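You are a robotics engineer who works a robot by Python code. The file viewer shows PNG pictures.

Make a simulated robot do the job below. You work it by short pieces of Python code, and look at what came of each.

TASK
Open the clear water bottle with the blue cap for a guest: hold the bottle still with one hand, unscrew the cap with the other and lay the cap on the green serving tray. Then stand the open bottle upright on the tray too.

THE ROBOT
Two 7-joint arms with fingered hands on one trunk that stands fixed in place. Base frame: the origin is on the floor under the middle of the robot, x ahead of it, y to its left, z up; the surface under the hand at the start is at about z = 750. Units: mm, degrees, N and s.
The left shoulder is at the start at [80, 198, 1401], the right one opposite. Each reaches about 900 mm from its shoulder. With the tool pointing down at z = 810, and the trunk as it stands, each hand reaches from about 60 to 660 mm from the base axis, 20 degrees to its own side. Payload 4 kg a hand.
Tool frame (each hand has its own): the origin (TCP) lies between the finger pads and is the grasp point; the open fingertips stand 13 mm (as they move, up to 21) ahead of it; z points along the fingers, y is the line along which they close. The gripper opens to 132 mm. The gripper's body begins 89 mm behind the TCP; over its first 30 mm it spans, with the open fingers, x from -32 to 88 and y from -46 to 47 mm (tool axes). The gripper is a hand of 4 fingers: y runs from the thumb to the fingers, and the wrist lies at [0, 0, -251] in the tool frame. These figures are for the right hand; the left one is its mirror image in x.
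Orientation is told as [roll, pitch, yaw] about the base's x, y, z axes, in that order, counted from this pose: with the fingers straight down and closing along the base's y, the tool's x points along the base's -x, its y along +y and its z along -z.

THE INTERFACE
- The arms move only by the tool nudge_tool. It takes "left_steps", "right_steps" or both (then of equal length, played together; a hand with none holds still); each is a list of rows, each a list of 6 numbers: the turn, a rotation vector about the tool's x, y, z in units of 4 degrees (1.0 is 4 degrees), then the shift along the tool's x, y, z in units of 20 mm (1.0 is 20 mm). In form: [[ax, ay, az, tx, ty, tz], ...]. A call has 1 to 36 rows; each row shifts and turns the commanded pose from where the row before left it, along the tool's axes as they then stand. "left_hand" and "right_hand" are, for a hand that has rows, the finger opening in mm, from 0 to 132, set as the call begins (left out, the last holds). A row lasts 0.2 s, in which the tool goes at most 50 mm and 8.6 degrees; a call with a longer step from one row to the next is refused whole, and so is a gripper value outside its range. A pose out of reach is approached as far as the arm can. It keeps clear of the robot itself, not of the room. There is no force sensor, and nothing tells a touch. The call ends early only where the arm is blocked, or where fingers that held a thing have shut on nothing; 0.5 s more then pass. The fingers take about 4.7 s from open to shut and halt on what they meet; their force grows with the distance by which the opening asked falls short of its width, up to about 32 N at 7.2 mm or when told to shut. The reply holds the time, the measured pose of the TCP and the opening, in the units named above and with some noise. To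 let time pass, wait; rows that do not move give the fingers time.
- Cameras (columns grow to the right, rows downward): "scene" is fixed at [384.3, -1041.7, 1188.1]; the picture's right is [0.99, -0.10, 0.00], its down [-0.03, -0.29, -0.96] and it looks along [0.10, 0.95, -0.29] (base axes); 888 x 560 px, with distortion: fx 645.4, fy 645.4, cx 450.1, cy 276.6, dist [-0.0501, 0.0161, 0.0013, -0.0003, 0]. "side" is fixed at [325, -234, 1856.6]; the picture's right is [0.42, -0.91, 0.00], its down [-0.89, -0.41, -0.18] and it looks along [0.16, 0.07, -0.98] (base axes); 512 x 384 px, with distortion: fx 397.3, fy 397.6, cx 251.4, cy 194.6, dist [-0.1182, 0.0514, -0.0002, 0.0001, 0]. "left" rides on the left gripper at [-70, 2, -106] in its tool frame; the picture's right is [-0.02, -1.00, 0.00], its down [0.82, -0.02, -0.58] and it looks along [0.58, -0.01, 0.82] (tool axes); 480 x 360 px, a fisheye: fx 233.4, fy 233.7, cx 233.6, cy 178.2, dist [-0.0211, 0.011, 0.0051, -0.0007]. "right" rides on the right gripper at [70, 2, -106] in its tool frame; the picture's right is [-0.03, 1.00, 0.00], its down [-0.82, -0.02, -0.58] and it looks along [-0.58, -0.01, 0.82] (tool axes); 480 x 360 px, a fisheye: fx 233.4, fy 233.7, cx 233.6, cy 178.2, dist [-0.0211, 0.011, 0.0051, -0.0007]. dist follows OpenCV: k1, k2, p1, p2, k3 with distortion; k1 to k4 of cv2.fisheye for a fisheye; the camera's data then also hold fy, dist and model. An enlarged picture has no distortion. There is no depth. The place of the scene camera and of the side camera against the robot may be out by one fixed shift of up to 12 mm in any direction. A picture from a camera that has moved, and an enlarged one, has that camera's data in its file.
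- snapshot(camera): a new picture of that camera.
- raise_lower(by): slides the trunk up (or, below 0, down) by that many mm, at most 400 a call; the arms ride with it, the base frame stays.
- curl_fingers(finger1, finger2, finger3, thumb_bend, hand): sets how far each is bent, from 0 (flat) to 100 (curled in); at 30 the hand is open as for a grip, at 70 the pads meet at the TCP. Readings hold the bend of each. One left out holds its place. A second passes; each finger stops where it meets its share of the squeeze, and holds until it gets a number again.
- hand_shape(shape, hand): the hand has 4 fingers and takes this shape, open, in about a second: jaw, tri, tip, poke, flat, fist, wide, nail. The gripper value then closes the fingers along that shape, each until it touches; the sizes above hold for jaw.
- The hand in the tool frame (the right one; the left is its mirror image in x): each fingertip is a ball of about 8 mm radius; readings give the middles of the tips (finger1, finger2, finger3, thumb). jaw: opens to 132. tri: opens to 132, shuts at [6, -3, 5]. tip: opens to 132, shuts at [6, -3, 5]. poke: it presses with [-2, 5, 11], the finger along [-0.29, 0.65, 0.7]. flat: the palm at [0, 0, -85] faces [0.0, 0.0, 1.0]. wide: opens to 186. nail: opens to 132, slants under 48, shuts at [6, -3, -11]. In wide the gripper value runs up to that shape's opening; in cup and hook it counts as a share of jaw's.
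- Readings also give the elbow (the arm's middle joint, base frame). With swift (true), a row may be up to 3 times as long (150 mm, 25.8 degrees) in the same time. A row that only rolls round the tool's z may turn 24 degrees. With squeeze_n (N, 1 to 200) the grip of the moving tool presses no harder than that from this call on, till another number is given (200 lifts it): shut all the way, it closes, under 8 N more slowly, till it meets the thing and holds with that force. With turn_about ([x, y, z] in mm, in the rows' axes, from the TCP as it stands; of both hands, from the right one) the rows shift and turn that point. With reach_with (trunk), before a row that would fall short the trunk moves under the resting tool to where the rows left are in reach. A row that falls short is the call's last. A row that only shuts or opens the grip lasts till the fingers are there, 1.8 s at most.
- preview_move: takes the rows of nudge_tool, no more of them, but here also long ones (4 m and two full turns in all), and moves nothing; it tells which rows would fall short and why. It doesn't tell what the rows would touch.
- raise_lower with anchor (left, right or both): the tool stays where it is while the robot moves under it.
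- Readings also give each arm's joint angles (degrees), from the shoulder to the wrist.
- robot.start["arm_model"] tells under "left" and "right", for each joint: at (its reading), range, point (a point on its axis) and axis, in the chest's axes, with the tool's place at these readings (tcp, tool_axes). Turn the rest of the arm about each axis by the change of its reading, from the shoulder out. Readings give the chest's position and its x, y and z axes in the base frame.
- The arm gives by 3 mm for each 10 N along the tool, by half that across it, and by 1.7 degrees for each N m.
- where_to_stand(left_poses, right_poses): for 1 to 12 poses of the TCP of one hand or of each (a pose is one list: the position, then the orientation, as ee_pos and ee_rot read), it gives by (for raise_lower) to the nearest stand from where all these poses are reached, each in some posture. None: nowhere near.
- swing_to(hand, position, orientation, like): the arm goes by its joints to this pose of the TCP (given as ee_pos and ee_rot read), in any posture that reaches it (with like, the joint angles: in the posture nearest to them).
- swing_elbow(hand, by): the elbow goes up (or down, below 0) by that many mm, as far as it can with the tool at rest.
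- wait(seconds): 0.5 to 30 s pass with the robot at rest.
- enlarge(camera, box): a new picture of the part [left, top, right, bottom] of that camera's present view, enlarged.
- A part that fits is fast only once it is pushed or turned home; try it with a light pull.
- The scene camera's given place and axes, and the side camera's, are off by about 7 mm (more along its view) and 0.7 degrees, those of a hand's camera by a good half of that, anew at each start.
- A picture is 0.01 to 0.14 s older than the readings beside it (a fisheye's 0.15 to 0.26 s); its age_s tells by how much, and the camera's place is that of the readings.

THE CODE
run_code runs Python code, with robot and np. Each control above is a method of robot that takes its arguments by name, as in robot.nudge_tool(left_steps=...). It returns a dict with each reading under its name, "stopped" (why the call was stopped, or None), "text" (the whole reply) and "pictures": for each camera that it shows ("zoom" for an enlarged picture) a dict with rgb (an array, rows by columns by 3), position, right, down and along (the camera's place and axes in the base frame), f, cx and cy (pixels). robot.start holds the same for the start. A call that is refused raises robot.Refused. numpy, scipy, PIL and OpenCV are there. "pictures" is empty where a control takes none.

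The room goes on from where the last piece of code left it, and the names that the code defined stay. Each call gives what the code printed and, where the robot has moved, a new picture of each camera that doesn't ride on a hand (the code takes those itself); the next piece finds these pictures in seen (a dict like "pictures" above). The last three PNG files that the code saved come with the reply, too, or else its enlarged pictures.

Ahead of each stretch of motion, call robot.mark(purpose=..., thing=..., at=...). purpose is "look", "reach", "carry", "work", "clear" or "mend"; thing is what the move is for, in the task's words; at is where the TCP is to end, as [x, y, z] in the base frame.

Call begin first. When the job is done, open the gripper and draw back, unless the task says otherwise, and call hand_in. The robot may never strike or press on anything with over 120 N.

Request:
begin()

```text
The code runs in /workdir/runs/start0.
time_s: 0.0
left_ee_pos: [369.1, 123.4, 1059.1]
left_ee_rot: [0.0, -0.1, 0.0]
left_grip_width: 131.8
left_shape: jaw
left_bend: [30.0, 30.0, 30.0, 30.0]
left_fingertips: [[-17.2, 74.1, 6.0], [18.7, 74.4, 5.1], [18.3, -74.3, 5.1], [-17.5, -74.1, 4.8]]
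left_joint angles: [-14.5, -51.5, 95.1, 74.6, 105.8, 163.9, -149.7]
left_elbow: [90.8, 197.4, 1196.1]
right_ee_pos: [326.9, -212.0, 1059.4]
right_ee_rot: [0.0, 0.0, 0.0]
right_grip_width: 132.2
right_shape: jaw
right_bend: [30.0, 30.0, 30.0, 30.0]
right_fingertips: [[17.7, 74.2, 5.7], [-18.0, 73.8, 5.2], [-18.0, -74.5, 5.2], [17.6, -73.7, 4.1]]
right_joint angles: [3.3, -65.6, 94.1, 89.5, 105.8, 163.9, 12.6]
right_elbow: [38.4, -196.0, 1200.9]
trunk travel left (down, up): [-810.0, 30.0]
chest position: [1.8, -0.2, 1400.1]
chest axes: [[1.0, -0.0002, -0.0007], [0.0002, 1.0, 0.0001], [0.0007, -0.0001, 1.0]]
at 0 s; pictures: scene, side
```

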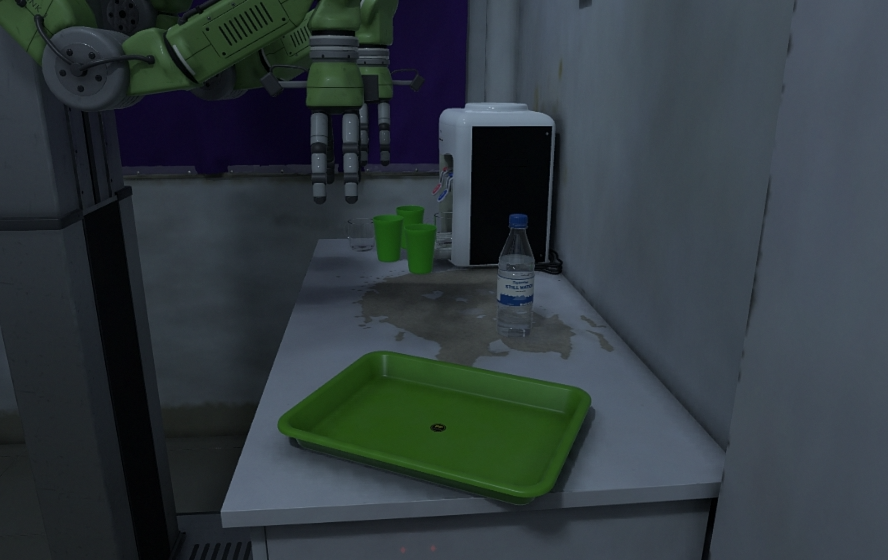

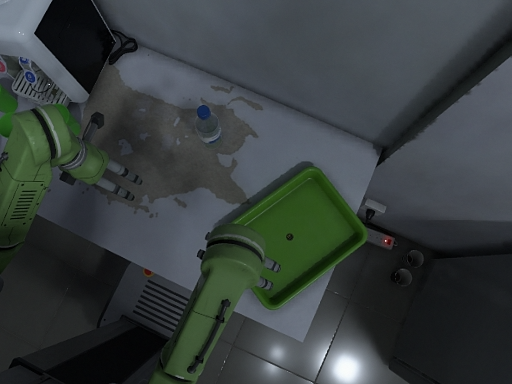

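```python
import json, cv2
from PIL import Image
print(robot.start.keys())
print(json.dumps(robot.start['arm_model'],default=lambda o:np.array(o).tolist()))
for k,p in robot.start['pictures'].items():
    print(k,{a:b for a,b in p.items() if a!='rgb'})
z1=robot.enlarge(camera='scene',box=[450,200,590,350])
z2=robot.enlarge(camera='side',box=[170,90,250,160])
z3=robot.enlarge(camera='scene',box=[260,330,610,520])
for z in (z1,z2,z3):
    p=z['pictures']['zoom'];print({a:b for a,b in p.items() if a!='rgb'},p['rgb'].shape)
```

```text
dict_keys(['stopped', 'text', 'time_s', 'left_ee_pos', 'left_ee_rot', 'left_grip_width', 'left_shape', 'left_bend', 'left_fingertips', 'left_joint angles', 'left_elbow', 'right_ee_pos', 'right_ee_rot', 'right_grip_width', 'right_shape', 'right_bend', 'right_fingertips', 'right_joint angles', 'right_elbow', 'trunk travel left (down, up)', 'chest position', 'chest axes', 'pictures', 'arm_model'])
{"left": {"at": [-14.48, -51.5, 95.11, 74.59, 105.83, 163.86, -149.71], "range": [[-107.0, 107.0], [-66.0, 124.0], [-26.0, 95.0], [2.0, 147.0], [-164.0, 164.0], [-164.0, 164.0], [-172.0, 172.0]], "point": [[78.9, 197.7, 100.2], [79.0, 197.7, 0.2], [-48.2, 230.6, -104.5], [89.3, 195.1, -201.1], [189.1, 169.3, -186.6], [366.1, 123.6, -88.5], [366.3, 123.5, -158.5]], "axis": [[-0.0007, 0.0001, 1.0], [-0.2501, -0.9682, 0.0], [-0.2501, -0.9682, 0.0], [-0.2501, -0.9682, 0.0], [-0.853, 0.2204, -0.4732], [-0.7492, 0.4374, 0.4973], [-0.0034, 0.0009, 1.0]], "slides": [false, false, false, false, false, false, false], "tcp": [366.9, 123.4, -339.8], "tool_axes": [[-1.0, 0.0003, -0.0034], [0.0003, 1.0, -0.0009], [0.0034, -0.0009, -1.0]]}, "right": {"at": [3.26, -65.55, 94.1, 89.52, 105.84, 163.87, 12.59], "range": [[-107.0, 107.0], [-66.0, 124.0], [-26.0, 95.0], [2.0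, 147.0], [-164.0, 164.0], [-164.0, 164.0], [-172.0, 172.0]], "point": [[78.9, -197.3, 100.3], [79.0, -197.3, 0.2], [-73.6, -188.6, -69.4], [38.2, -195.0, -199.6], [141.2, -200.9, -185.4], [323.9, -211.3, -87.7], [324.0, -211.3, -157.7]], "axis": [[0.0007, -0.0001, -1.0], [-0.0569, -0.9984, 0.0001], [-0.0569, -0.9984, 0.0001], [-0.0569, -0.9984, 0.0001], [0.8807, -0.0502, 0.4711], [0.8457, 0.1884, -0.4992], [0.0011, 0.0001, -1.0]], "slides": [false, false, false, false, false, false, false], "tcp": [324.2, -211.3, -339.0], "tool_axes": [[-1.0, 0.0004, -0.0011], [0.0004, 1.0, 0.0001], [0.0011, 0.0001, -1.0]]}}
scene {'position': array([  384.3, -1041.7,  1188.1]), 'right': array([ 0.9947, -0.1027,  0.    ]), 'down': array([-0.0302, -0.2924, -0.9558]), 'along': array([ 0.0982,  0.9508, -0.2939]), 'f': 645.4, 'cx': 450.1, 'cy': 276.6, 'fy': 645.4, 'dist': array([-0.0501,  0.0161,  0.0013, -0.0003,  0.    ]), 'model': 'radial', 'age_s': 0.067}
right {'position': array([ 255.8, -209.7, 1168.5]), 'right': array([ 2.520e-02,  9.997e-01, -1.000e-04]), 'down': array([ 0.8169, -0.0206,  0.5763]), 'along': array([ 0.5761, -0.0146, -0.8172]), 'f': 233.4, 'cx': 233.6, 'cy': 178.2, 'fy': 233.7, 'dist': array([-0.0211,  0.011 ,  0.0051, -0.0007]), 'model': 'fisheye', 'age_s': 0.21}
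left {'position': array([ 437.8,  125.7, 1166.9]), 'right': array([ 2.500e-02, -9.997e-01, -7.000e-04]), 'down': array([-0.8169, -0.0208,  0.5764]), 'along': array([-0.5762, -0.0139, -0.8172]), 'f': 233.4, 'cx': 233.6, 'cy': 178.2, 'fy': 233.7, 'dist': array([-0.0211,  0.011 ,  0.0051, -0.0007]), 'model': 'fisheye', 'age_s': 0.222}
side {'position': array([ 325. , -234. , 1856.6]), 'right': array([ 0.416 , -0.9094,  0.    ]), 'down': array([-0.8947, -0.4093, -0.1792]), 'along': array([ 0.1629,  0.0745, -0.9838]), 'f': 397.3, 'cx': 251.4, 'cy': 194.6, 'fy': 397.6, 'dist': array([-1.182e-01,  5.140e-02, -2.000e-04,  1.000e-04,  0.000e+00]), 'model': 'radial', 'age_s': 0.086}
{'position': array([  384.3, -1041.7,  1188.1]), 'right': array([ 0.9947, -0.1027,  0.    ]), 'down': array([-0.0302, -0.2924, -0.9558]), 'along': array([ 0.0982,  0.9508, -0.2939]), 'f': 2411.3, 'cx': 181.8, 'cy': 287.3, 'age_s': 0.067} (562, 888, 3)
{'position': array([ 325. , -234. , 1856.6]), 'right': array([ 0.416 , -0.9094,  0.    ]), 'down': array([-0.8947, -0.4093, -0.1792]), 'along': array([ 0.1629,  0.0745, -0.9838]), 'f': 2141.5, 'cx': 481.8, 'cy': 570.5, 'age_s': 0.086} (384, 512, 3)
{'position': array([  384.3, -1041.7,  1188.1]), 'right': array([ 0.9947, -0.1027,  0.    ]), 'down': array([-0.0302, -0.2924, -0.9558]), 'along': array([ 0.0982,  0.9508, -0.2939]), 'f': 1622.1, 'cx': 482.2, 'cy': -94.7, 'age_s': 0.067} (562, 888, 3)
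at 0 s; pictures: 002_zoom.png, 003_zoom.png, 004_zoom.png
```

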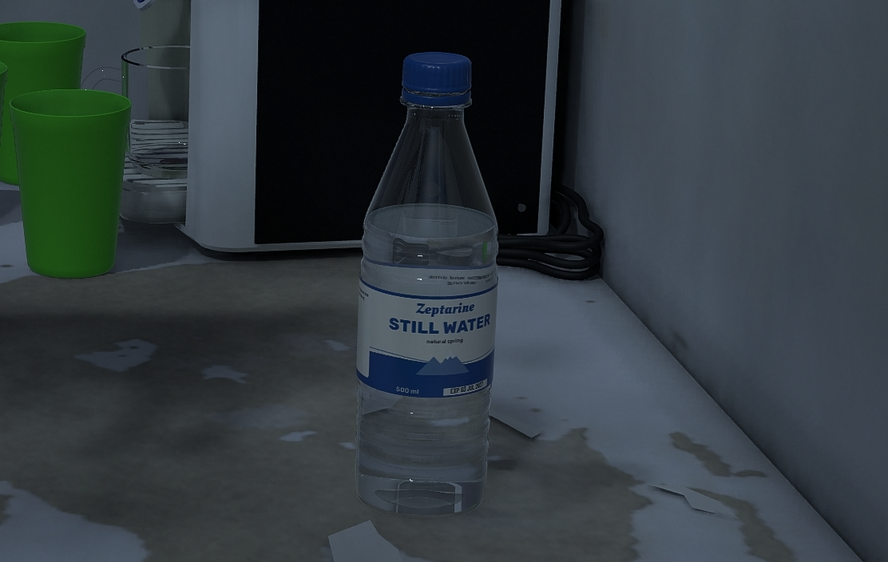

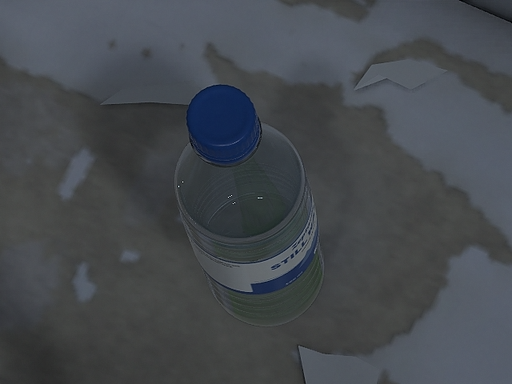

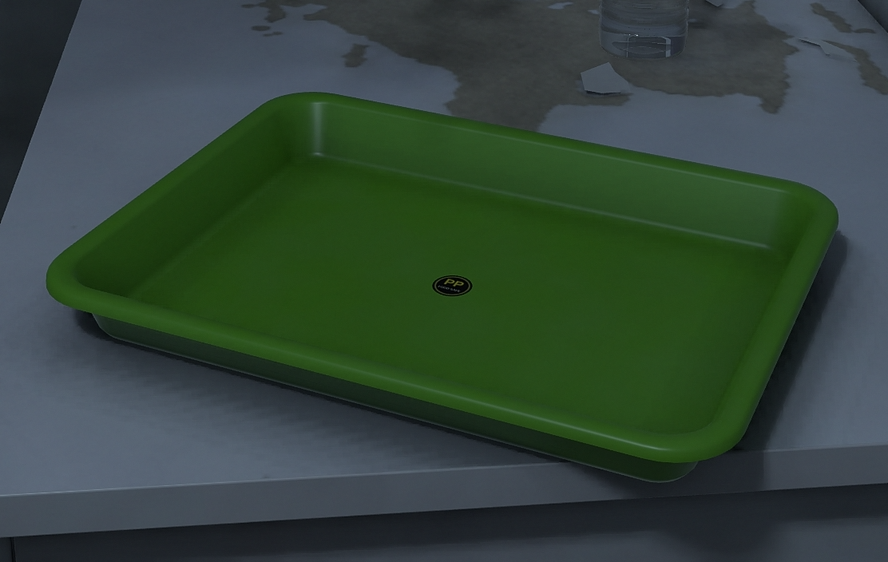

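```python
from scipy.spatial.transform import Rotation as Rot
np.set_printoptions(precision=1,suppress=True)
def ray(p,u,v):
    fx=p['f'];fy=p.get('fy',fx)
    K=np.array([[fx,0,p['cx']],[0,fy,p['cy']],[0,0,1.]])
    pt=np.array([[[u,v]]],float)
    if p.get('model')=='fisheye': x,y=cv2.fisheye.undistortPoints(pt,K,np.array(p['dist'],float))[0,0]
    elif p.get('model')=='radial': x,y=cv2.undistortPoints(pt,K,np.array(p['dist'],float))[0,0]
    else: x,y=(u-p['cx'])/fx,(v-p['cy'])/fy
    d=x*np.array(p['right'])+y*np.array(p['down'])+np.array(p['along'])
    return np.array(p['position'],float),d/np.linalg.norm(d)
def proj(p,X):
    X=np.atleast_2d(np.array(X,float))-p['position']
    c=np.stack([X@p['right'],X@p['down'],X@p['along']],1)
    fx=p['f'];fy=p.get('fy',fx)
    K=np.array([[fx,0,p['cx']],[0,fy,p['cy']],[0,0,1.]])
    if p.get('model')=='fisheye': return cv2.fisheye.projectPoints(c[None],np.zeros(3),np.zeros(3),K,np.array(p['dist'],float))[0][0]
    return cv2.projectPoints(c,np.zeros(3),np.zeros(3),K,np.array(p.get('dist',np.zeros(5)),float))[0][:,0]
def onz(p,u,v,z):
    o,d=ray(p,u,v);return o+d*(z-o[2])/d[2]
def tri(*rs):
    A=np.zeros((3,3));b=np.zeros(3)
    for o,d in rs:
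        M=np.eye(3)-np.outer(d,d);A+=M;b+=M@o
    X=np.linalg.solve(A,b)
    return X,[round(float(np.linalg.norm(np.cross(X-o,d))),1) for o,d in rs]
Z1,Z2,Z3=[z['pictures']['zoom'] for z in (z1,z2,z3)]
print('cap top',tri(ray(Z1,437,59),ray(Z2,220,115)))
print('base',onz(Z1,421,493,750),onz(Z2,266,270,750))
S=robot.start['pictures']
print('sticker',tri(ray(Z3,452,286),ray(S['side'],290,237)))
def save(p,name,s=1,gain=1.0):
    im=np.clip(p['rgb'].astype(float)*gain,0,255).astype(np.uint8)
    if s!=1: im=cv2.resize(im,None,fx=s,fy=s,interpolation=cv2.INTER_CUBIC)
    Image.fromarray(im).save(name)
save(S['right'],'r.png',2,1.5);save(S['left'],'l.png',2,1.5);save(S['side'],'s.png',2,1.6)
```

```text
cap top (array([610.9,  23.4, 964.1]), [0.5, 0.5])
base [611.   26.8 750. ] [609.6  24.1 750. ]
sticker (array([ 444.5, -297.7,  751.9]), [0.8, 0.8])
at 0 s; pictures: r.png, l.png, s.png
```

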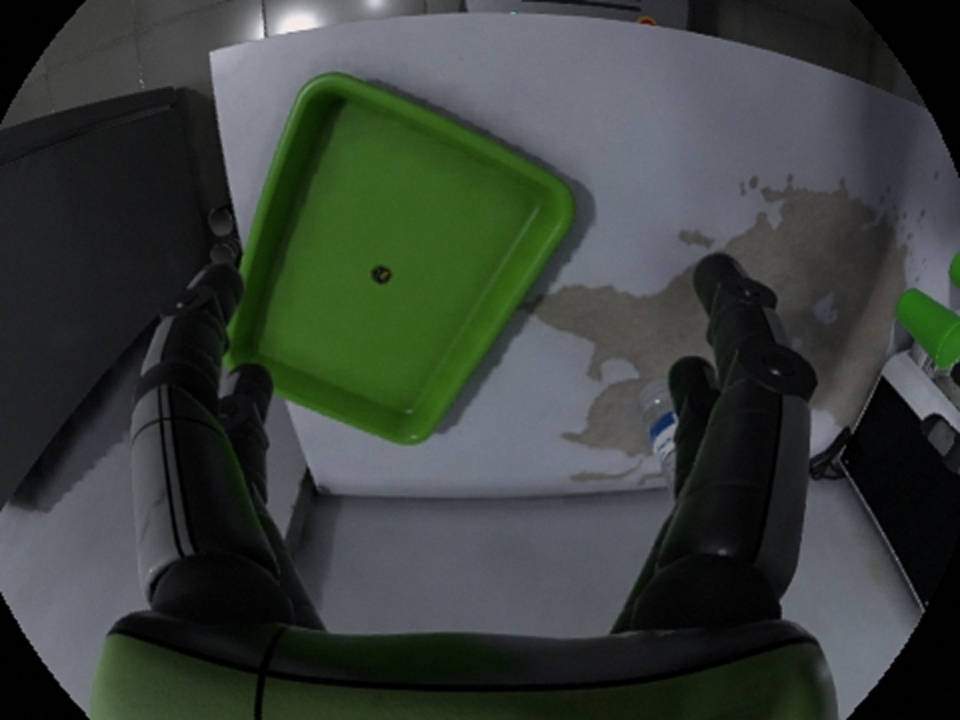

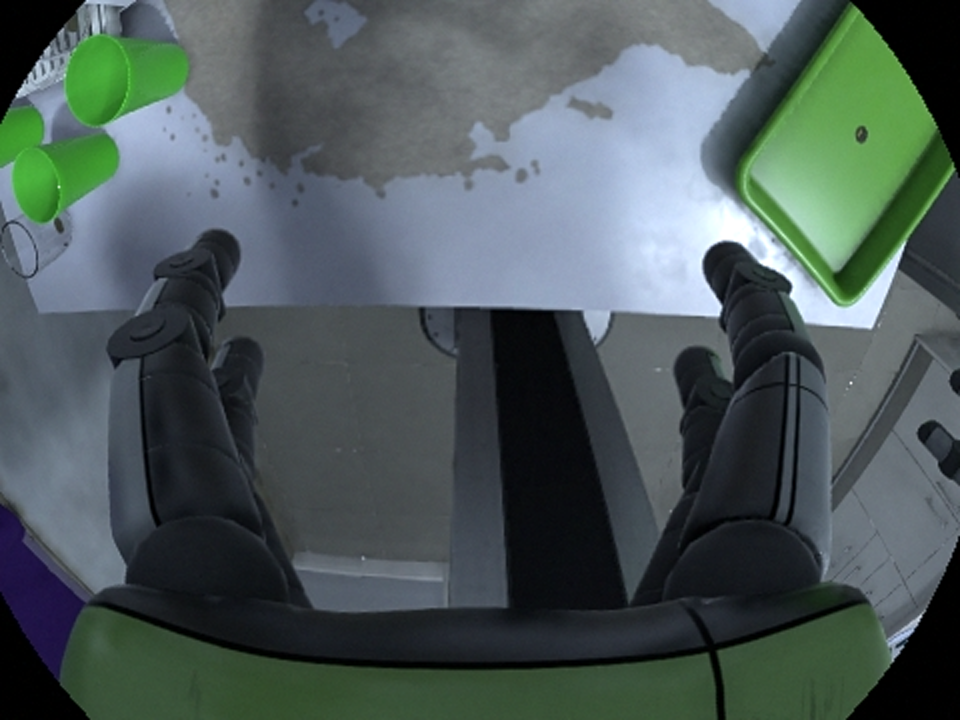

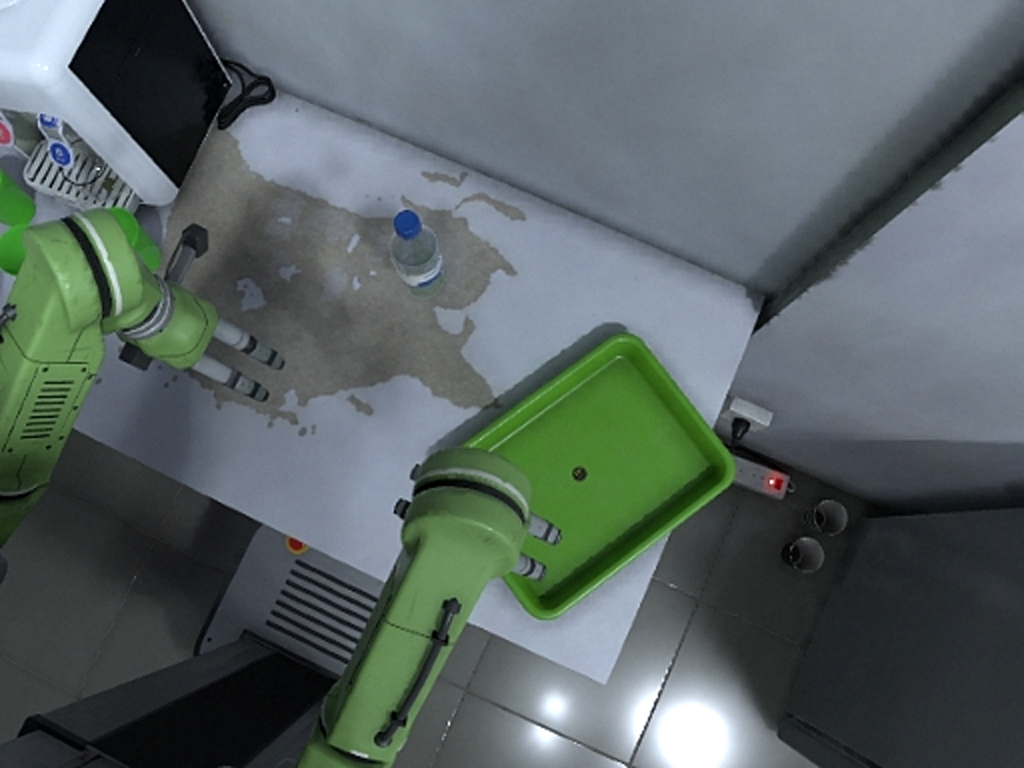

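```python
sc,sd,rc,lc=S['scene'],S['side'],S['right'],S['left']
print('sticker R',onz(rc,190.3,136.7,752),'L',onz(lc,430.5,66.7,752),tri(ray(rc,190.3,136.7),ray(lc,430.5,66.7)))
# tray outer corners
for n,(a,b) in dict(farR=((830,195),(313,167)),nearR=((720,445),(367,237)),nearL=((48,280),(272,309))).items():
    print(n,tri(ray(Z3,*a),ray(sd,*b)))
for uv in [(310,93),(830,195),(720,445),(48,280)]: print('rim',onz(Z3,*uv,785))
for uv in [(316,158),(770,250)]: print('floor',onz(Z3,*uv,752))
for uv in [(345,100),(540,207),(410,408),(262,342)]: print('floor R cam',onz(rc,uv[0]/2,uv[1]/2,752))
print('table corners',[onz(sc,*uv,750) for uv in [(222,513),(722,483),(318,239),(565,275)]])
print('table corner side',onz(sd,303,342,750),'R',onz(rc,105,25.5,750),'L',onz(lc,436,164,750))
print('cups',[onz(sc,*uv,750) for uv in [(421,270),(389,259),(361,247)]])
print('dispenser',[onz(sc,*uv,750) for uv in [(455,267),(548,264)]])
# bottle dims
B=np.array([611,24.])
def onaxis(u,v):
    o,d=ray(Z1,u,v); n=B-o[:2];n/=np.linalg.norm(n); t=((B-o[:2])@n)/(d[:2]@n);return o+t*d
for n,a,b in [('captop',(403,62),(471,64)),('capbot',(402,88),(471,90)),('ring',(400,100),(472,102)),('neck',(407,110),(463,112)),('shoulder',(364,220),(497,224)),('labtop',(359,280),(498,284)),('labbot',(356,372),(493,378)),('low',(356,480),(487,486))]:
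    A_,B_=onaxis(*a),onaxis(*b);print(n,(A_+B_)/2,np.linalg.norm(A_-B_))
e=robot.enlarge(camera='scene',box=[495,205,545,240])
e=robot.enlarge(camera='scene',box=[240,0,460,220])
e=robot.enlarge(camera='side',box=[0,90,170,220])
```

```text
sticker R [ 446.8 -300.4  752. ] L [ 454.4 -304.7  752. ] (array([ 451.3, -302.6,  750.7]), [3.9, 3.9])
farR (array([ 648.5, -277.1,  782.3]), [2.8, 2.8])
nearR (array([ 532.8, -488.7,  783.8]), [5.8, 5.8])
nearL (array([ 247.2, -329.2,  785.4]), [0.1, 0.1])
rim [ 373.4 -117.   785. ]
rim [ 649.9 -281.2  785. ]
rim [ 538.4 -489.4  785. ]
rim [ 247.2 -328.4  785. ]
floor [ 376.  -139.8  752. ]
floor [ 619.7 -277.9  752. ]
floor R cam [ 273.9 -316.6  752. ]
floor R cam [ 382.3 -145.6  752. ]
floor R cam [ 623.1 -287.5  752. ]
floor R cam [ 523.3 -451.9  752. ]
table corners [array([ 202.8, -446.8,  750. ]), array([ 756.9, -451.5,  750. ]), array([192.7, 778.5, 750. ]), array([798.6, 360.9, 750. ])]
table corner side [ 198.9 -444.7  750. ] R [ 202.3 -444.7  750. ] L [ 207.9 -455.9  750. ]
cups [array([467. , 436.1, 750. ]), array([392.2, 542.6, 750. ]), array([317.9, 673. , 750. ])]
dispenser [array([550.7, 453.2, 750. ]), array([782.1, 456.3, 750. ])]
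captop [611.6  23.9 962.2] 30.921974402293138
capbot [611.7  23.9 950.1] 31.47655001460736
ring [611.6  23.9 944.5] 32.8929728846195
neck [611.4  23.9 939.8] 25.624907329261394
shoulder [610.8  24.  886.8] 61.70380538467783
labtop [610.8  24.  857.6] 64.97869755784691
labbot [610.3  24.2 811.4] 64.8513402206586
low [610.5  24.1 756.3] 62.88759726420512
at 0 s; pictures: 005_zoom.png, 006_zoom.png, 007_zoom.png
```

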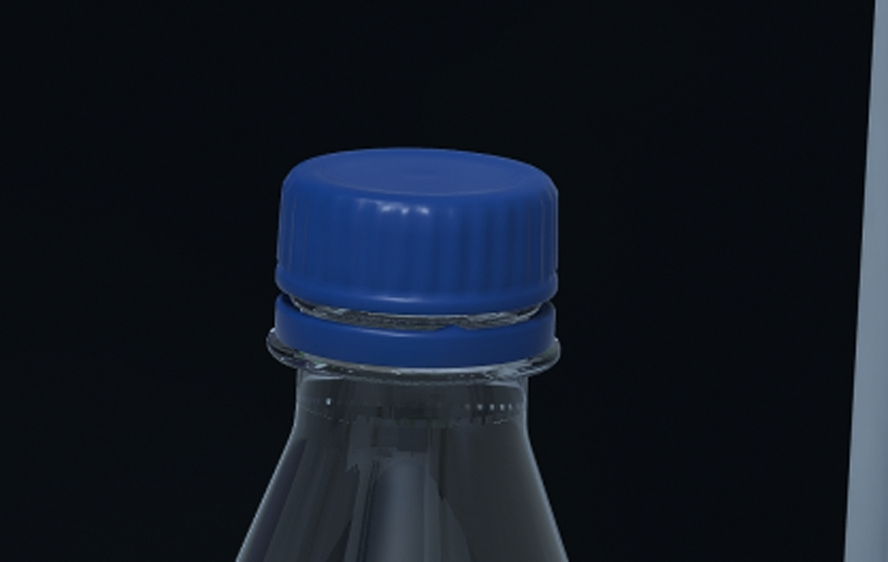

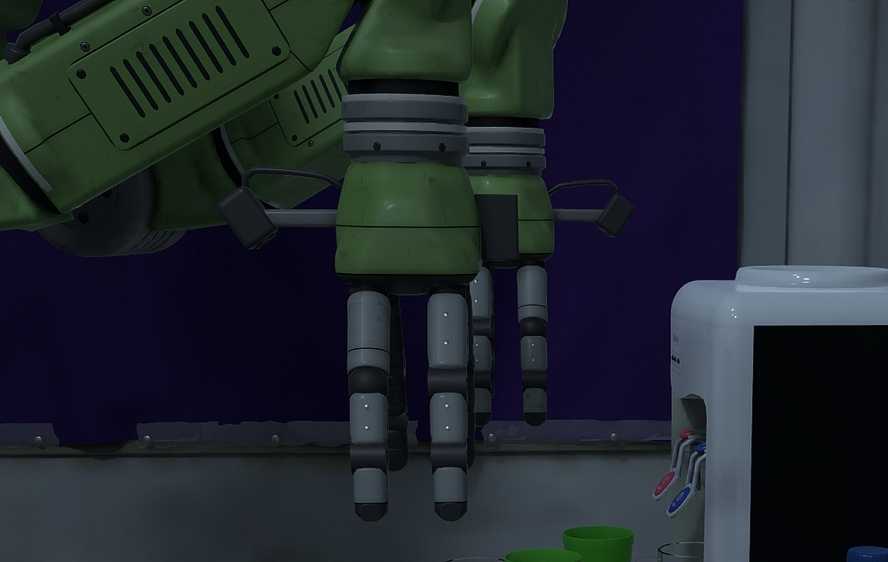

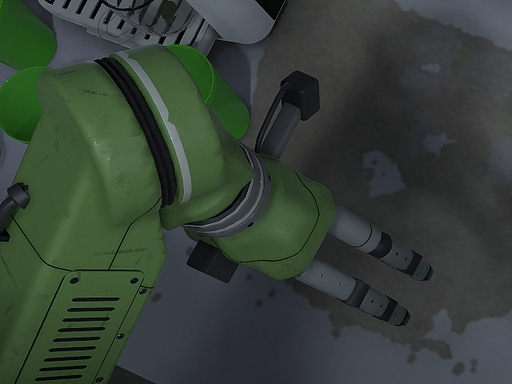

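```python
from scipy.optimize import least_squares
R0=np.diag([-1.,1,-1])
def RM(rpy): return Rot.from_euler('xyz',rpy,degrees=True).as_matrix()@R0
def RPY(R): return Rot.from_matrix(R@R0.T).as_euler('xyz',degrees=True)
def tips(r,h): return np.array(r[h+'_ee_pos'])+np.array(r[h+'_fingertips'])@RM(r[h+'_ee_rot']).T
st=robot.start
E6=robot.enlarge(camera='scene',box=[295,130,410,215])['pictures']['zoom']
E7=e['pictures']['zoom']
def mark(p,pts,name,s=1,gain=1.5,rad=None):
    im=np.clip(p['rgb'].astype(float)*gain,0,255).astype(np.uint8)
    if s!=1: im=cv2.resize(im,None,fx=s,fy=s,interpolation=cv2.INTER_CUBIC)
    for X,(u,v) in zip(np.atleast_2d(pts),proj(p,pts)):
        rr=1 if rad is None else int(rad*p['f']*s/((X-p['position'])@p['along']))
        cv2.circle(im,(int(round((u+.5)*s-.5)),int(round((v+.5)*s-.5))),rr,(255,0,0),1)
    Image.fromarray(im).save(name)
T=np.vstack([tips(st,'left'),tips(st,'right')])
mark(E6,T,'a.png',rad=8,gain=2);mark(E7,T,'b.png',2,rad=8)
AM=st['arm_model']
def fk(h,q,dz=0):
    m=AM[h];R=np.eye(3);t=np.zeros(3);pts=[]
    for i in range(7):
        a=np.array(m['axis'][i]);a=a/np.linalg.norm(a);p=np.array(m['point'][i])
        pts.append(R@p+t)
        Ri=Rot.from_rotvec(a*np.radians(q[i]-m['at'][i])).as_matrix()
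        t=t+R@(p-Ri@p);R=R@Ri
    c=np.array([1.8,-.2,1400.1+dz])
    return R@np.array(m['tcp'])+t+c,R@np.array(m['tool_axes']).T,np.array(pts)+c
def ik(h,P,Rt,dz,q0=None):
    m=AM[h];lo,hi=np.array(m['range']).T
    q0=np.clip(np.array(m['at'] if q0 is None else q0,float),lo+.01,hi-.01)
    def f(q):
        p,R,_=fk(h,q,dz)
        return np.r_[p-P,Rot.from_matrix(R@Rt.T).as_rotvec()*300,(q-q0)*0.01]
    s=least_squares(f,q0,bounds=(lo,hi));return s.x,np.linalg.norm(s.fun[:6])
for yaw in (-20,-35,-50):
    print(yaw,robot.where_to_stand(left_poses=[[611,24,838,0,-89.9,yaw],[420,-215,840,0,-89.9,-55]],right_poses=[[611,24,962,0,0,0],[611,24,1010,0,0,0],[480,-370,766,0,0,0]])['text'])
for dz in (-50,-100,-150,-200):
    print('dz',dz)
    for h,P,o in [('left',[611,24,838],[0,-90,-40]),('left',[535,88,838],[0,-90,-40]),('left',[420,-215,840],[0,-90,-55]),('right',[611,24,962],[0,0,0]),('right',[611,24,1010],[0,0,0]),('right',[480,-370,766],[0,0,0])]:
        q,er=ik(h,np.array(P),RM(o),dz);print(h,P,q,round(er,1),fk(h,q,dz)[2][3])
```

```text
-20 by: -200.0
-35 by: -200.0
-50 by: -200.0
dz -50
left [611, 24, 838] [ -2.    2.6  22.1  29.7 142.4 -58.6 -33.7] 0.0 [ 191.4  193.6 1045. ]
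left [535, 88, 838] [ 11.3 -18.4  39.7  32.4 134.7 -70.1 -23.9] 0.0 [ 121.9  205.7 1047.5]
left [420, -215, 840] [-45.1   4.3 -11.9  71.4 164.  -31.9 -60.3] 7.5 [  99.7  178.8 1011.6]
right [611, 24, 962] [-22.7  37.3  27.7  38.2 133.2 129.7  65.8] 0.0 [ 329.3  -93.7 1178.5]
right [611, 24, 1010] [-22.7  38.6  30.9  39.8 125.4 140.9  58.1] 0.0 [ 334.3  -91.6 1194.1]
right [480, -370, 766] [ 23.4  -0.2  38.9  47.3 147.3 104.1  34. ] 0.0 [ 202.8 -250.2 1074. ]
dz -100
left [611, 24, 838] [ -2.  -11.5  41.8  32.6 134.2 -52.9 -25.7] 0.0 [ 163.3  194.6 1009. ]
left [535, 88, 838] [ 11.3 -30.7  56.   35.3 129.8 -66.8 -17.6] 0.0 [  99.1  201.1 1019.4]
left [420, -215, 840] [-46.7 -18.2  27.8  59.8 164.  -25.6 -62.5] 0.0 [ 88.6 189.4 981.2]
right [611, 24, 962] [-22.7  38.7  31.   39.9 125.  141.4  57.7] 0.0 [ 334.6  -91.5 1144.9]
right [611, 24, 1010] [-22.7  41.4  33.4  40.1 115.1 153.7  47.8] 0.0 [ 341.6  -88.5 1165.3]
right [480, -370, 766] [ 23.4  -3.9  46.   51.8 141.8 115.2  28.4] 0.0 [ 198.3 -248.2 1032.4]
dz -150
left [611, 24, 838] [ -2.  -22.1  58.8  32.1 127.8 -49.7 -19.1] 0.0 [147.  195.2 981.6]
left [535, 88, 838] [ 11.2 -41.3  70.5  36.8 125.6 -64.6 -12.2] 0.0 [ 83.4 198.  995. ]
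left [420, -215, 840] [-46.7 -29.9  46.4  58.4 155.6 -19.8 -56.7] 0.0 [ 80.1 198.5 953.9]
right [611, 24, 962] [-22.7  41.6  33.5  40.1 114.6 154.2  47.3] 0.0 [ 342.   -88.4 1116.3]
right [611, 24, 1010] [-22.7  44.5  39.8  33.8 105.7 164.   38.4] 0.0 [ 346.9  -86.4 1149.6]
right [480, -370, 766] [ 23.4  -6.1  52.4  54.9 135.3 126.4  21.9] 0.0 [ 198.8 -248.5  993.3]
dz -200
left [611, 24, 838] [ -2.  -31.   74.6  29.8 122.5 -47.6 -13.4] 0.0 [136.4 195.5 959.6]
left [535, 88, 838] [ 11.2 -51.1  84.1  37.6 122.  -63.   -7.3] 0.0 [ 71.9 195.7 973.5]
left [420, -215, 840] [-46.7 -40.7  64.5  55.1 146.7 -15.9 -49.5] 0.0 [ 75.1 203.7 933.8]
right [611, 24, 962] [-22.7  44.6  40.3  33.2 105.7 164.   38.4] 0.0 [ 346.9  -86.4 1101.6]
right [611, 24, 1010] [-22.7  49.2  48.8  20.1 105.7 164.   38.4] 0.0 [ 346.9  -86.3 1149.6]
right [480, -370, 766] [ 23.4  -7.1  58.7  56.2 127.5 138.1  14.1] 0.0 [ 203.3 -250.4  957.8]
at 0 s; pictures: scene, side, a.png, b.png
```

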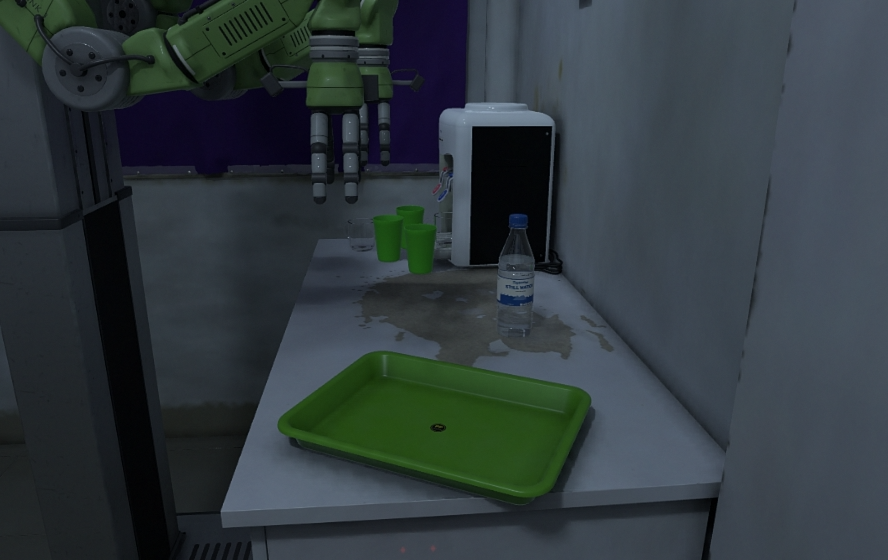

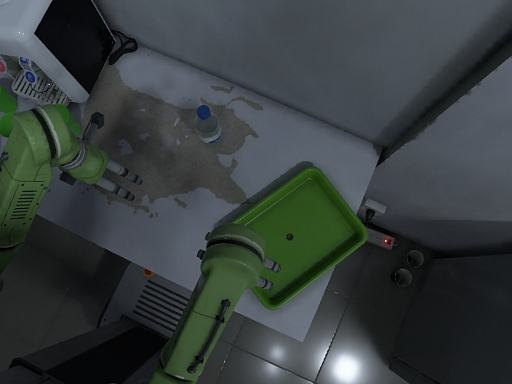

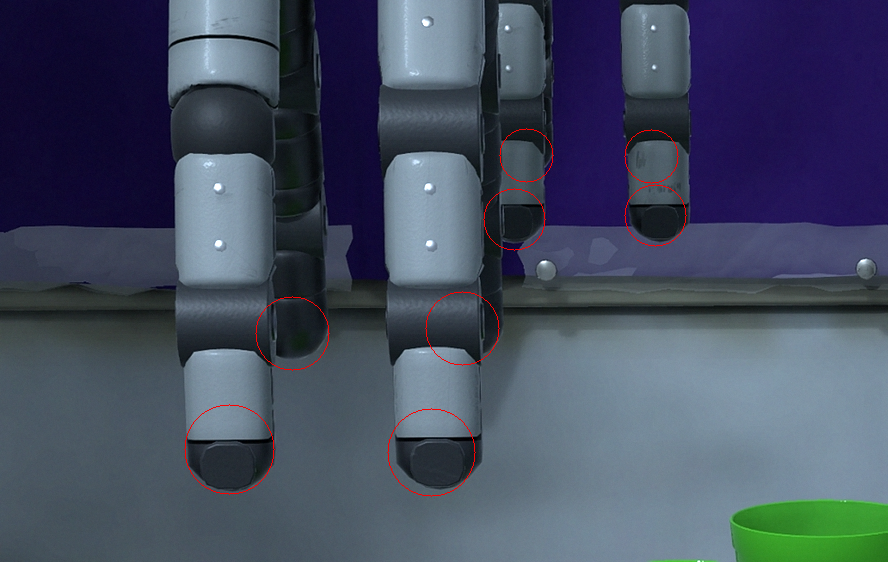

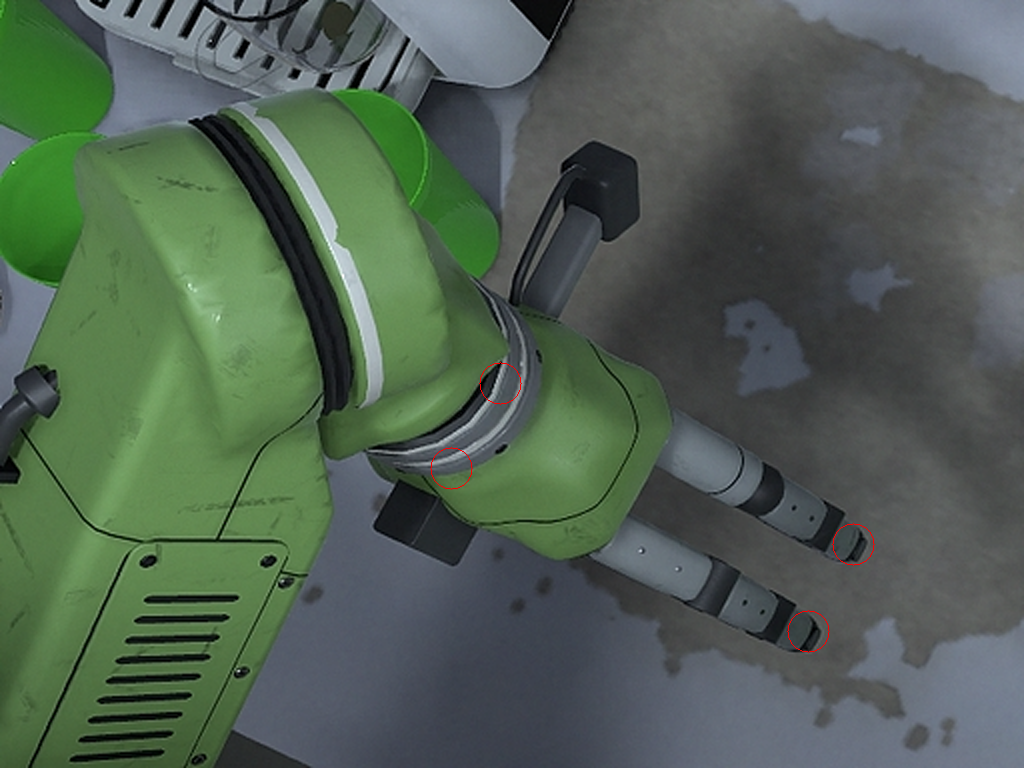

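```python
from scipy.spatial.transform import Slerp
def rows_from(P0,Rc,poses):
    rows=[];P=np.array(P0,float)
    for Pn,Rn in poses:
        rv=Rot.from_matrix(Rc.T@Rn).as_rotvec(degrees=True)/4
        t=Rc.T@(np.array(Pn)-P)/20
        rows.append([float(x) for x in np.r_[rv,t]]);P=np.array(Pn,float);Rc=Rn
    return rows
def ease(n,a=0.25):
    t=(np.arange(n)+.5)/n; v=np.minimum(1,np.minimum(t,1-t)/a); s=np.cumsum(v);return s/s[-1]
def lim(rows):
    r=np.array(rows);return round(np.linalg.norm(r[:,:3],axis=1).max()*4,1),round(np.linalg.norm(r[:,3:],axis=1).max()*20,1)
YL=-45;dL=np.array([np.cos(np.radians(YL)),np.sin(np.radians(YL)),0])
G=np.array([611,24,838.])
q0=np.array(AM['left']['at'])
q1,er=ik('left',G-100*dL+[0,0,110],RM([0,-90,YL]),0,[11,-30,56,35,130,-66,-17]);print(q1,er)
LP=[]
for s in ease(24,.15):
    p,R,pts=fk('left',q0+(q1-q0)*s);LP.append((p,Rot.from_matrix(R).as_matrix()));print(p,R[:,2].round(2)*10,pts[5],(q0+(q1-q0)*s)[5].round())
lr=rows_from(st['left_ee_pos'],RM(st['left_ee_rot']),LP);print(lim(lr))
print(robot.preview_move(left_steps=lr)['text'])
for P,y in [([611,24,838],-45),([430,-225,840],-75),([430,-225,900],-75),([450,-240,840],-80)]:
    print(P,y,ik('left',np.array(P),RM([0,-90,y]),-110,q1))
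for y in (-100,-90,0,90,180):
    print(y,ik('right',np.array([611,24,962]),RM([0,0,y]),-110,[-22.7,38.7,31,39.9,125,141,57-y]))
```

```text
[ 14.9 -26.9  56.3  32.8 126.1 -75.  -10.3] 0.0006477096281769761
[ 371.2  129.2 1057.8] [  0.1   0.2 -10. ] [ 369.   124.2 1309.1] 162.0
[ 378.9  146.9 1051.1] [  0.3   0.8 -10. ] [ 372.3  126.6 1301.5] 157.0
[ 392.5  175.5 1042. ] [ 0.6  1.8 -9.8] [ 377.4  130.8 1288.8] 149.0
[ 413.2  212.8 1033.1] [ 1.2  3.  -9.5] [ 384.   137.  1270.9] 138.0
[ 436.1  247.  1027.9] [ 1.8  4.1 -8.9] [ 390.1  143.8 1252.3] 126.0
[ 460.6  276.1 1025.7] [ 2.6  5.  -8.3] [ 395.3  151.  1233.7] 115.0
[ 486.1  299.4 1025.7] [ 3.4  5.6 -7.5] [ 399.8  158.5 1215. ] 103.0
[ 512.1  316.6 1026.8] [ 4.3  6.  -6.7] [ 403.4  166.2 1196.3] 91.0
[ 537.9  327.4 1028.2] [ 5.2  6.1 -5.9] [ 406.1  174.2 1177.6] 79.0
[ 562.8  331.8 1029.2] [ 6.2  5.9 -5.2] [ 408.   182.3 1158.9] 68.0
[ 585.9  330.2 1029.3] [ 7.   5.6 -4.4] [ 408.9  190.5 1140.3] 56.0
[ 606.4  322.8 1028.1] [ 7.9  4.9 -3.7] [ 409.1  198.7 1121.9] 44.0
[ 623.6  310.2 1025.2] [ 8.6  4.1 -3.1] [ 408.3  206.9 1103.6] 33.0
[ 636.6  293.2 1020.8] [ 9.1  3.1 -2.6] [ 406.7  215.  1085.5] 21.0
[ 644.8  272.5 1014.8] [ 9.6  2.  -2.1] [ 404.2  223.  1067.6] 9.0
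[ 647.9  249.  1007.5] [ 9.8  0.7 -1.7] [ 400.8  230.8 1050. ] -2.0
[645.3 223.6 999.1] [ 9.9 -0.6 -1.3] [ 396.7  238.4 1032.6] -14.0
[636.9 197.1 989.9] [ 9.8 -1.9 -1. ] [ 391.7  245.7 1015.6] -26.0
[622.7 170.6 980.1] [ 9.4 -3.3 -0.7] [386.  252.7 998.9] -37.0
[602.9 145.  970.1] [ 8.9 -4.6 -0.5] [379.5 259.3 982.7] -49.0
[578.5 121.5 960.4] [ 8.2 -5.7 -0.3] [372.5 265.3 967.2] -60.0
[558.1 106.1 953.5] [ 7.6 -6.5 -0.1] [367.1 269.3 956.5] -69.0
[544.9  97.5 949.4] [ 7.2 -6.9 -0. ] [363.7 271.6 950.1] -73.0
[540.3  94.7 948. ] [ 7.1 -7.1  0. ] [362.5 272.3 948. ] -75.0
(np.float64(8.8), np.float64(43.6))
left hand would fall short: row 16 (row 16: joint 5 at its end (1 is at the shoulder); short by 9.0 mm and 3.0 degrees; another posture of the arm reaches the last pose; with reach_with the robot looks for a place from which the rows are in reach)
left fingertips at the last pose, as now bent (base frame): [[595.0, 143.0, 968.0], [595.0, 143.0, 932.0], [490.0, 39.0, 931.0], [490.0, 39.0, 967.0]]
[611, 24, 838] -45 (array([  0.7, -10.3,  46.6,  26.1, 130.6, -60.5, -19.8]), np.float64(0.001488660325810835))
[430, -225, 840] -75 (array([-32.3, -15.4,  49.8,  28.7, 131.4, -57.2, -21.5]), np.float64(0.0019155545066892013))
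[430, -225, 900] -75 (array([-32.3, -26.1,  63.5,  34.8, 122.5, -53.1, -11.4]), np.float64(0.0018405004734523478))
[450, -240, 840] -80 (array([-30.3,  -3.3,  42.3,  23.1, 129.2, -64.6, -17.2]), np.float64(0.0021619545987713695))
-100 (array([-22.7,  38.9,  32.5,  39. , 123.7, 143.2, 156.3]), np.float64(0.00017362016893466672))
-90 (array([-22.7,  38.9,  32.5,  39. , 123.7, 143.2, 146.3]), np.float64(0.0001735561497316592))
0 (array([-22.7,  38.9,  32.5,  39. , 123.7, 143.2,  56.3]), np.float64(0.0001739318200488256))
90 (array([-22.7,  38.9,  32.6,  39. , 123.7, 143.2, -33.7]), np.float64(0.00017492277768798423))
180 (array([ -22.7,   38.9,   32.6,   39. ,  123.7,  143.2, -123.7]), np.float64(0.000174546625967873))
at 0 s; pictures: scene, side
```

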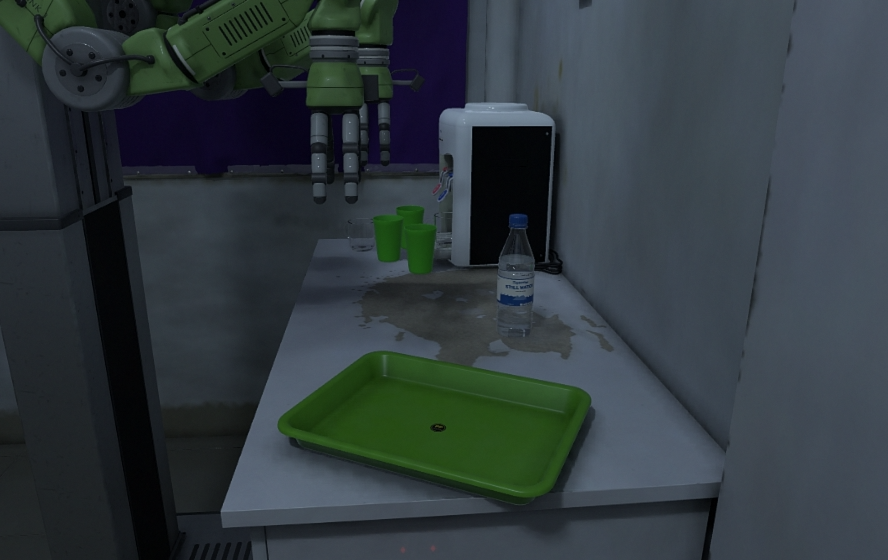

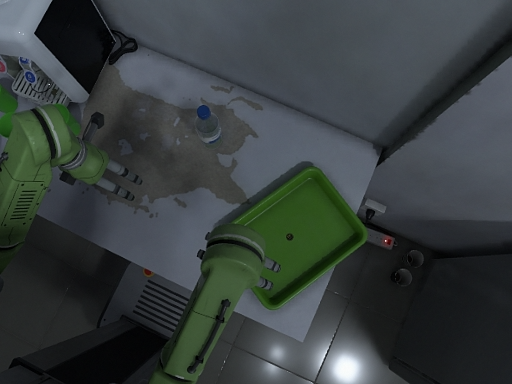

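```python
from scipy.interpolate import PchipInterpolator as PC
YL=-35;dL=np.array([np.cos(np.radians(YL)),np.sin(np.radians(YL)),0])
RL=RM([0,-90,YL]);PRE=G-100*dL+[0,0,110]
q1,er=ik('left',PRE,RL,0,[11,-30,56,35,130,-66,-17]);print(q1,er)
def line(P0,Ra,P1,Rb,n,a=.25):
    sl=Slerp([0,1],Rot.from_matrix([Ra,Rb]))
    return [(np.array(P0)+(np.array(P1)-np.array(P0))*s,sl(min(s,1)).as_matrix()) for s in ease(n,a)]
PL0,RL0=np.array(st['left_ee_pos']),RM(st['left_ee_rot'])
lr=rows_from(PL0,RL0,line(PL0,RL0,PRE,RL,18));print('straight',lim(lr),robot.preview_move(left_steps=lr)['text'].split('\n')[0])
cands={}
for q5m in (150,158):
  for dp in (-12,-6,0,6,12):
    sm=q0[5]/(q0[5]-q1[5])
    qm=q0+(q1-q0)*sm;qm[4]=q5m;qm[0]=-8
    qm[6]+= (q0+(q1-q0)*sm)[4]-q5m
    f=PC([0,sm,1],np.array([q0,qm,q1]))
    LP=[]
    for s in ease(22,.15):
        q=f(min(s,1));p,R,pts=fk('left',q);w=pts[5]
        ax=np.array([-np.sin(np.radians(q[0])),np.cos(np.radians(q[0])),0])
        b=PC([0,sm,1],[0,1,0])(min(s,1))
        D=Rot.from_rotvec(ax*np.radians(dp*b)).as_matrix()
        LP.append((w+D@(p-w),Rot.from_matrix(D@R).as_matrix()))
    lr=rows_from(PL0,RL0,LP);cands[q5m,dp]=LP
    print(q5m,dp,lim(lr),np.array([p for p,_ in LP]).max(0),robot.preview_move(left_steps=lr)['text'].split('\n')[0][:130])
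```

```text
[  6.6 -37.6  58.6  40.9 133.1 -56.9 -23.6] 0.000977920717747546
straight (np.float64(7.0), np.float64(14.7)) left hand would fall short: row 9, 10, 11, 12, 13, 14, 15, 16, 17 (row 9: joint 5 at its end (1 is at the shoulder); short by 6.0 mm and 3.0 degrees; another posture of the arm reaches the last pose; with reach_with the robot looks for a place from which the rows are in reach)
150 -12 (np.float64(8.1), np.float64(31.5)) [ 618.5  152.3 1057.3] every row is in reach
150 -6 (np.float64(7.7), np.float64(29.8)) [ 612.6  155.7 1057.3] every row is in reach
150 0 (np.float64(7.6), np.float64(28.7)) [ 606.4  159.6 1057.3] every row is in reach
150 6 (np.float64(8.0), np.float64(27.9)) [ 597.9  164.  1057.3] every row is in reach
150 12 (np.float64(8.7), np.float64(27.4)) [ 589.2  168.6 1057.3] every row is in reach
158 -12 (np.float64(8.5), np.float64(33.2)) [ 617.2  131.2 1057.3] every row is in reach
158 -6 (np.float64(8.1), np.float64(29.7)) [ 612.   132.9 1057.3] every row is in reach
158 0 (np.float64(8.1), np.float64(28.3)) [ 605.6  135.1 1057.3] every row is in reach
158 6 (np.float64(8.4), np.float64(27.8)) [ 598.7  138.2 1057.3] left hand would fall short: row 15 (row 15: joint 5 at its end (1 is at the shoulder); short by 6.0 mm and 4.0 degrees; another po
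158 12 (np.float64(9.1), np.float64(27.6)) [ 591.2  141.8 1057.3] left hand would fall short: row 15, 16, 17, 18, 19, 20, 21, 22 (row 15: joint 5 at its end (1 is at the shoulder); short by 6.0 mm
at 0 s; pictures: scene, side
```

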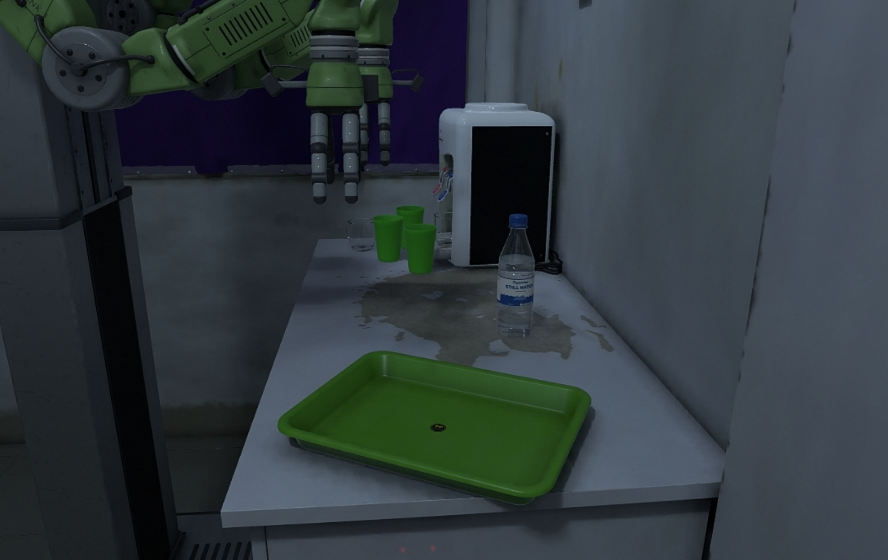

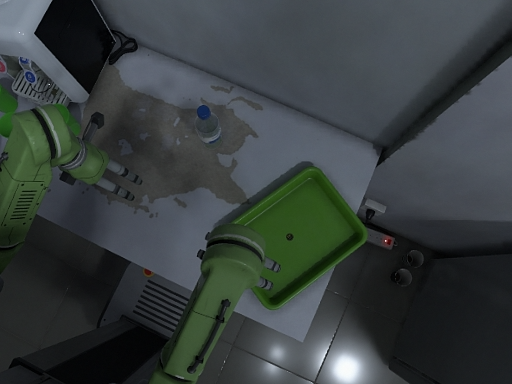

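```python
def handpts(P,R,h,op=132):
    sx=1 if h=='right' else -1
    L=[[x,y*(op/2+8),z] for x in(-18,18) for y in(-1,1) for z in (10,-20,-50)]+[[sx*80,0,-106],[0,40,-100],[0,-40,-100],[-sx*45,0,-110],[0,0,-180],[0,0,-251]]
    return P+np.array(L,float)@R.T
LP=[]
ss=ease(22,.15)
for s,(p,R) in zip(ss,cands[150,-6]):
    b=float(PC([0,.65,1],[0,1,0])(min(s,1)))
    LP.append((p+b*np.array([-55,7,-10]),R))
PR0,RR0=np.array(st['right_ee_pos']),RM(st['right_ee_rot'])
YR=-105
RP=line(PR0,RR0,[611,24,1115],RM([0,0,YR]),22)
for (p,R),(pr,Rr) in zip(LP,RP):
    H=handpts(p,R,'left');H2=handpts(pr,Rr,'right',60)
    db=np.hypot(np.linalg.norm(H[:,:2]-B,axis=1),np.maximum(0,H[:,2]-964)).min()
    print(p,round(db),round(np.linalg.norm(H[:,None]-H2[None],axis=2).min()))
lr=rows_from(PL0,RL0,LP);rr=rows_from(PR0,RR0,RP);print(lim(lr),lim(rr))
print(robot.preview_move(left_steps=lr,right_steps=rr)['text'])
```

```text
[ 368.7  124.8 1057. ] 242 224
[ 370.   129.3 1047.1] 243 224
[ 375.4  136.3 1031.2] 241 222
[ 387.9  144.  1011.8] 233 218
[404.9 150.1 994.7] 221 212
[425.  154.6 980.4] 205 205
[446.8 158.  969.6] 185 200
[468.9 160.4 962.2] 164 195
[490.5 161.9 958.4] 143 190
[510.3 162.5 958. ] 123 183
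[527.6 161.7 960.5] 106 171
[541.7 159.2 965.5] 91 163
[551.7 154.4 972.1] 79 158
[557.3 147.  979.5] 70 150
[560.1 136.5 987.4] 64 136
[560.7 123.9 994.5] 63 122
[559.6 116.1 996.6] 64 110
[556.1 109.3 991.3] 69 108
[548.8 100.1 977.7] 82 123
[539.5  90.6 962.5] 99 140
[532.   83.8 951.8] 112 153
[529.1  81.4 948. ] 117 158
(np.float64(7.7), np.float64(25.0)) (np.float64(6.3), np.float64(22.6))
right hand would fall short: row 4, 6, 8 (row 4: joint 3, 6 at its end (1 is at the shoulder); short by 8.0 mm and 2.0 degrees; another posture of the arm reaches the last pose; with reach_with the robot looks for a place from which the rows are in reach)
left fingertips at the last pose, as now bent (base frame): [[574.0, 139.0, 967.0], [574.0, 139.0, 931.0], [489.0, 18.0, 931.0], [489.0, 18.0, 967.0]]
right fingertips at the last pose, as now bent (base frame): [[686.0, 22.0, 1112.0], [676.0, -12.0, 1112.0], [533.0, 26.0, 1112.0], [543.0, 61.0, 1112.0]]
at 0 s; pictures: scene, side
```

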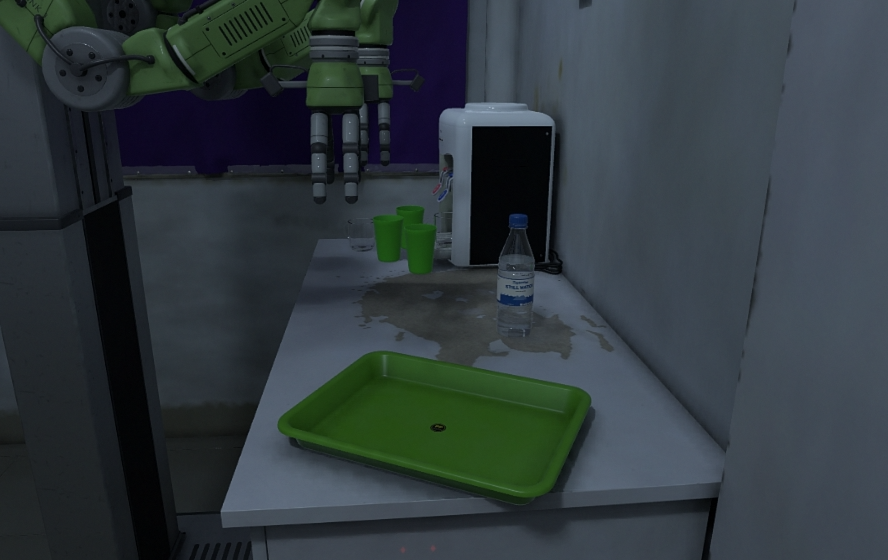

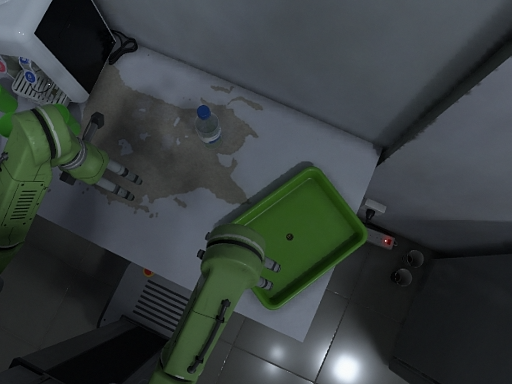

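```python
RP0=line(PR0,RR0,[611,24,1110],RM([0,0,YR]),22)
for lean in (8,14):
    RP=[]
    for s,(p,R) in zip(ease(22),RP0):
        b=float(PC([0,.3,1],[0,1,0])(min(s,1)))
        RP.append((p,Rot.from_euler('y',-lean*b,degrees=True).as_matrix()@R))
    rr=rows_from(PR0,RR0,RP)
    LP2=[(np.array([p[0],p[1],0.25*p[2]+0.75*(PL0[2]+(PRE[2]-PL0[2])*s)]),R) for s,(p,R) in zip(ss,LP)]
    lr=rows_from(PL0,RL0,LP2)
    print(lean,lim(lr),lim(rr),robot.preview_move(left_steps=lr,right_steps=rr)['text'].split('\n')[0:2])
print(min(np.hypot(np.linalg.norm(handpts(p,R,'left')[:,:2]-B,axis=1),np.maximum(0,handpts(p,R,'left')[:,2]-964)).min() for p,R in LP2))
```

```text
8 (np.float64(7.7), np.float64(23.2)) (np.float64(6.6), np.float64(22.5)) ['every row is in reach', 'left fingertips at the last pose, as now bent (base frame): [[574.0, 139.0, 968.0], [574.0, 139.0, 932.0], [489.0, 18.0, 932.0], [489.0, 18.0, 968.0]]']
14 (np.float64(7.7), np.float64(23.2)) (np.float64(7.0), np.float64(22.5)) ['every row is in reach', 'left fingertips at the last pose, as now bent (base frame): [[574.0, 139.0, 968.0], [574.0, 139.0, 932.0], [489.0, 18.0, 932.0], [489.0, 18.0, 968.0]]']
59.51611011008245
at 0 s; pictures: scene, side
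```

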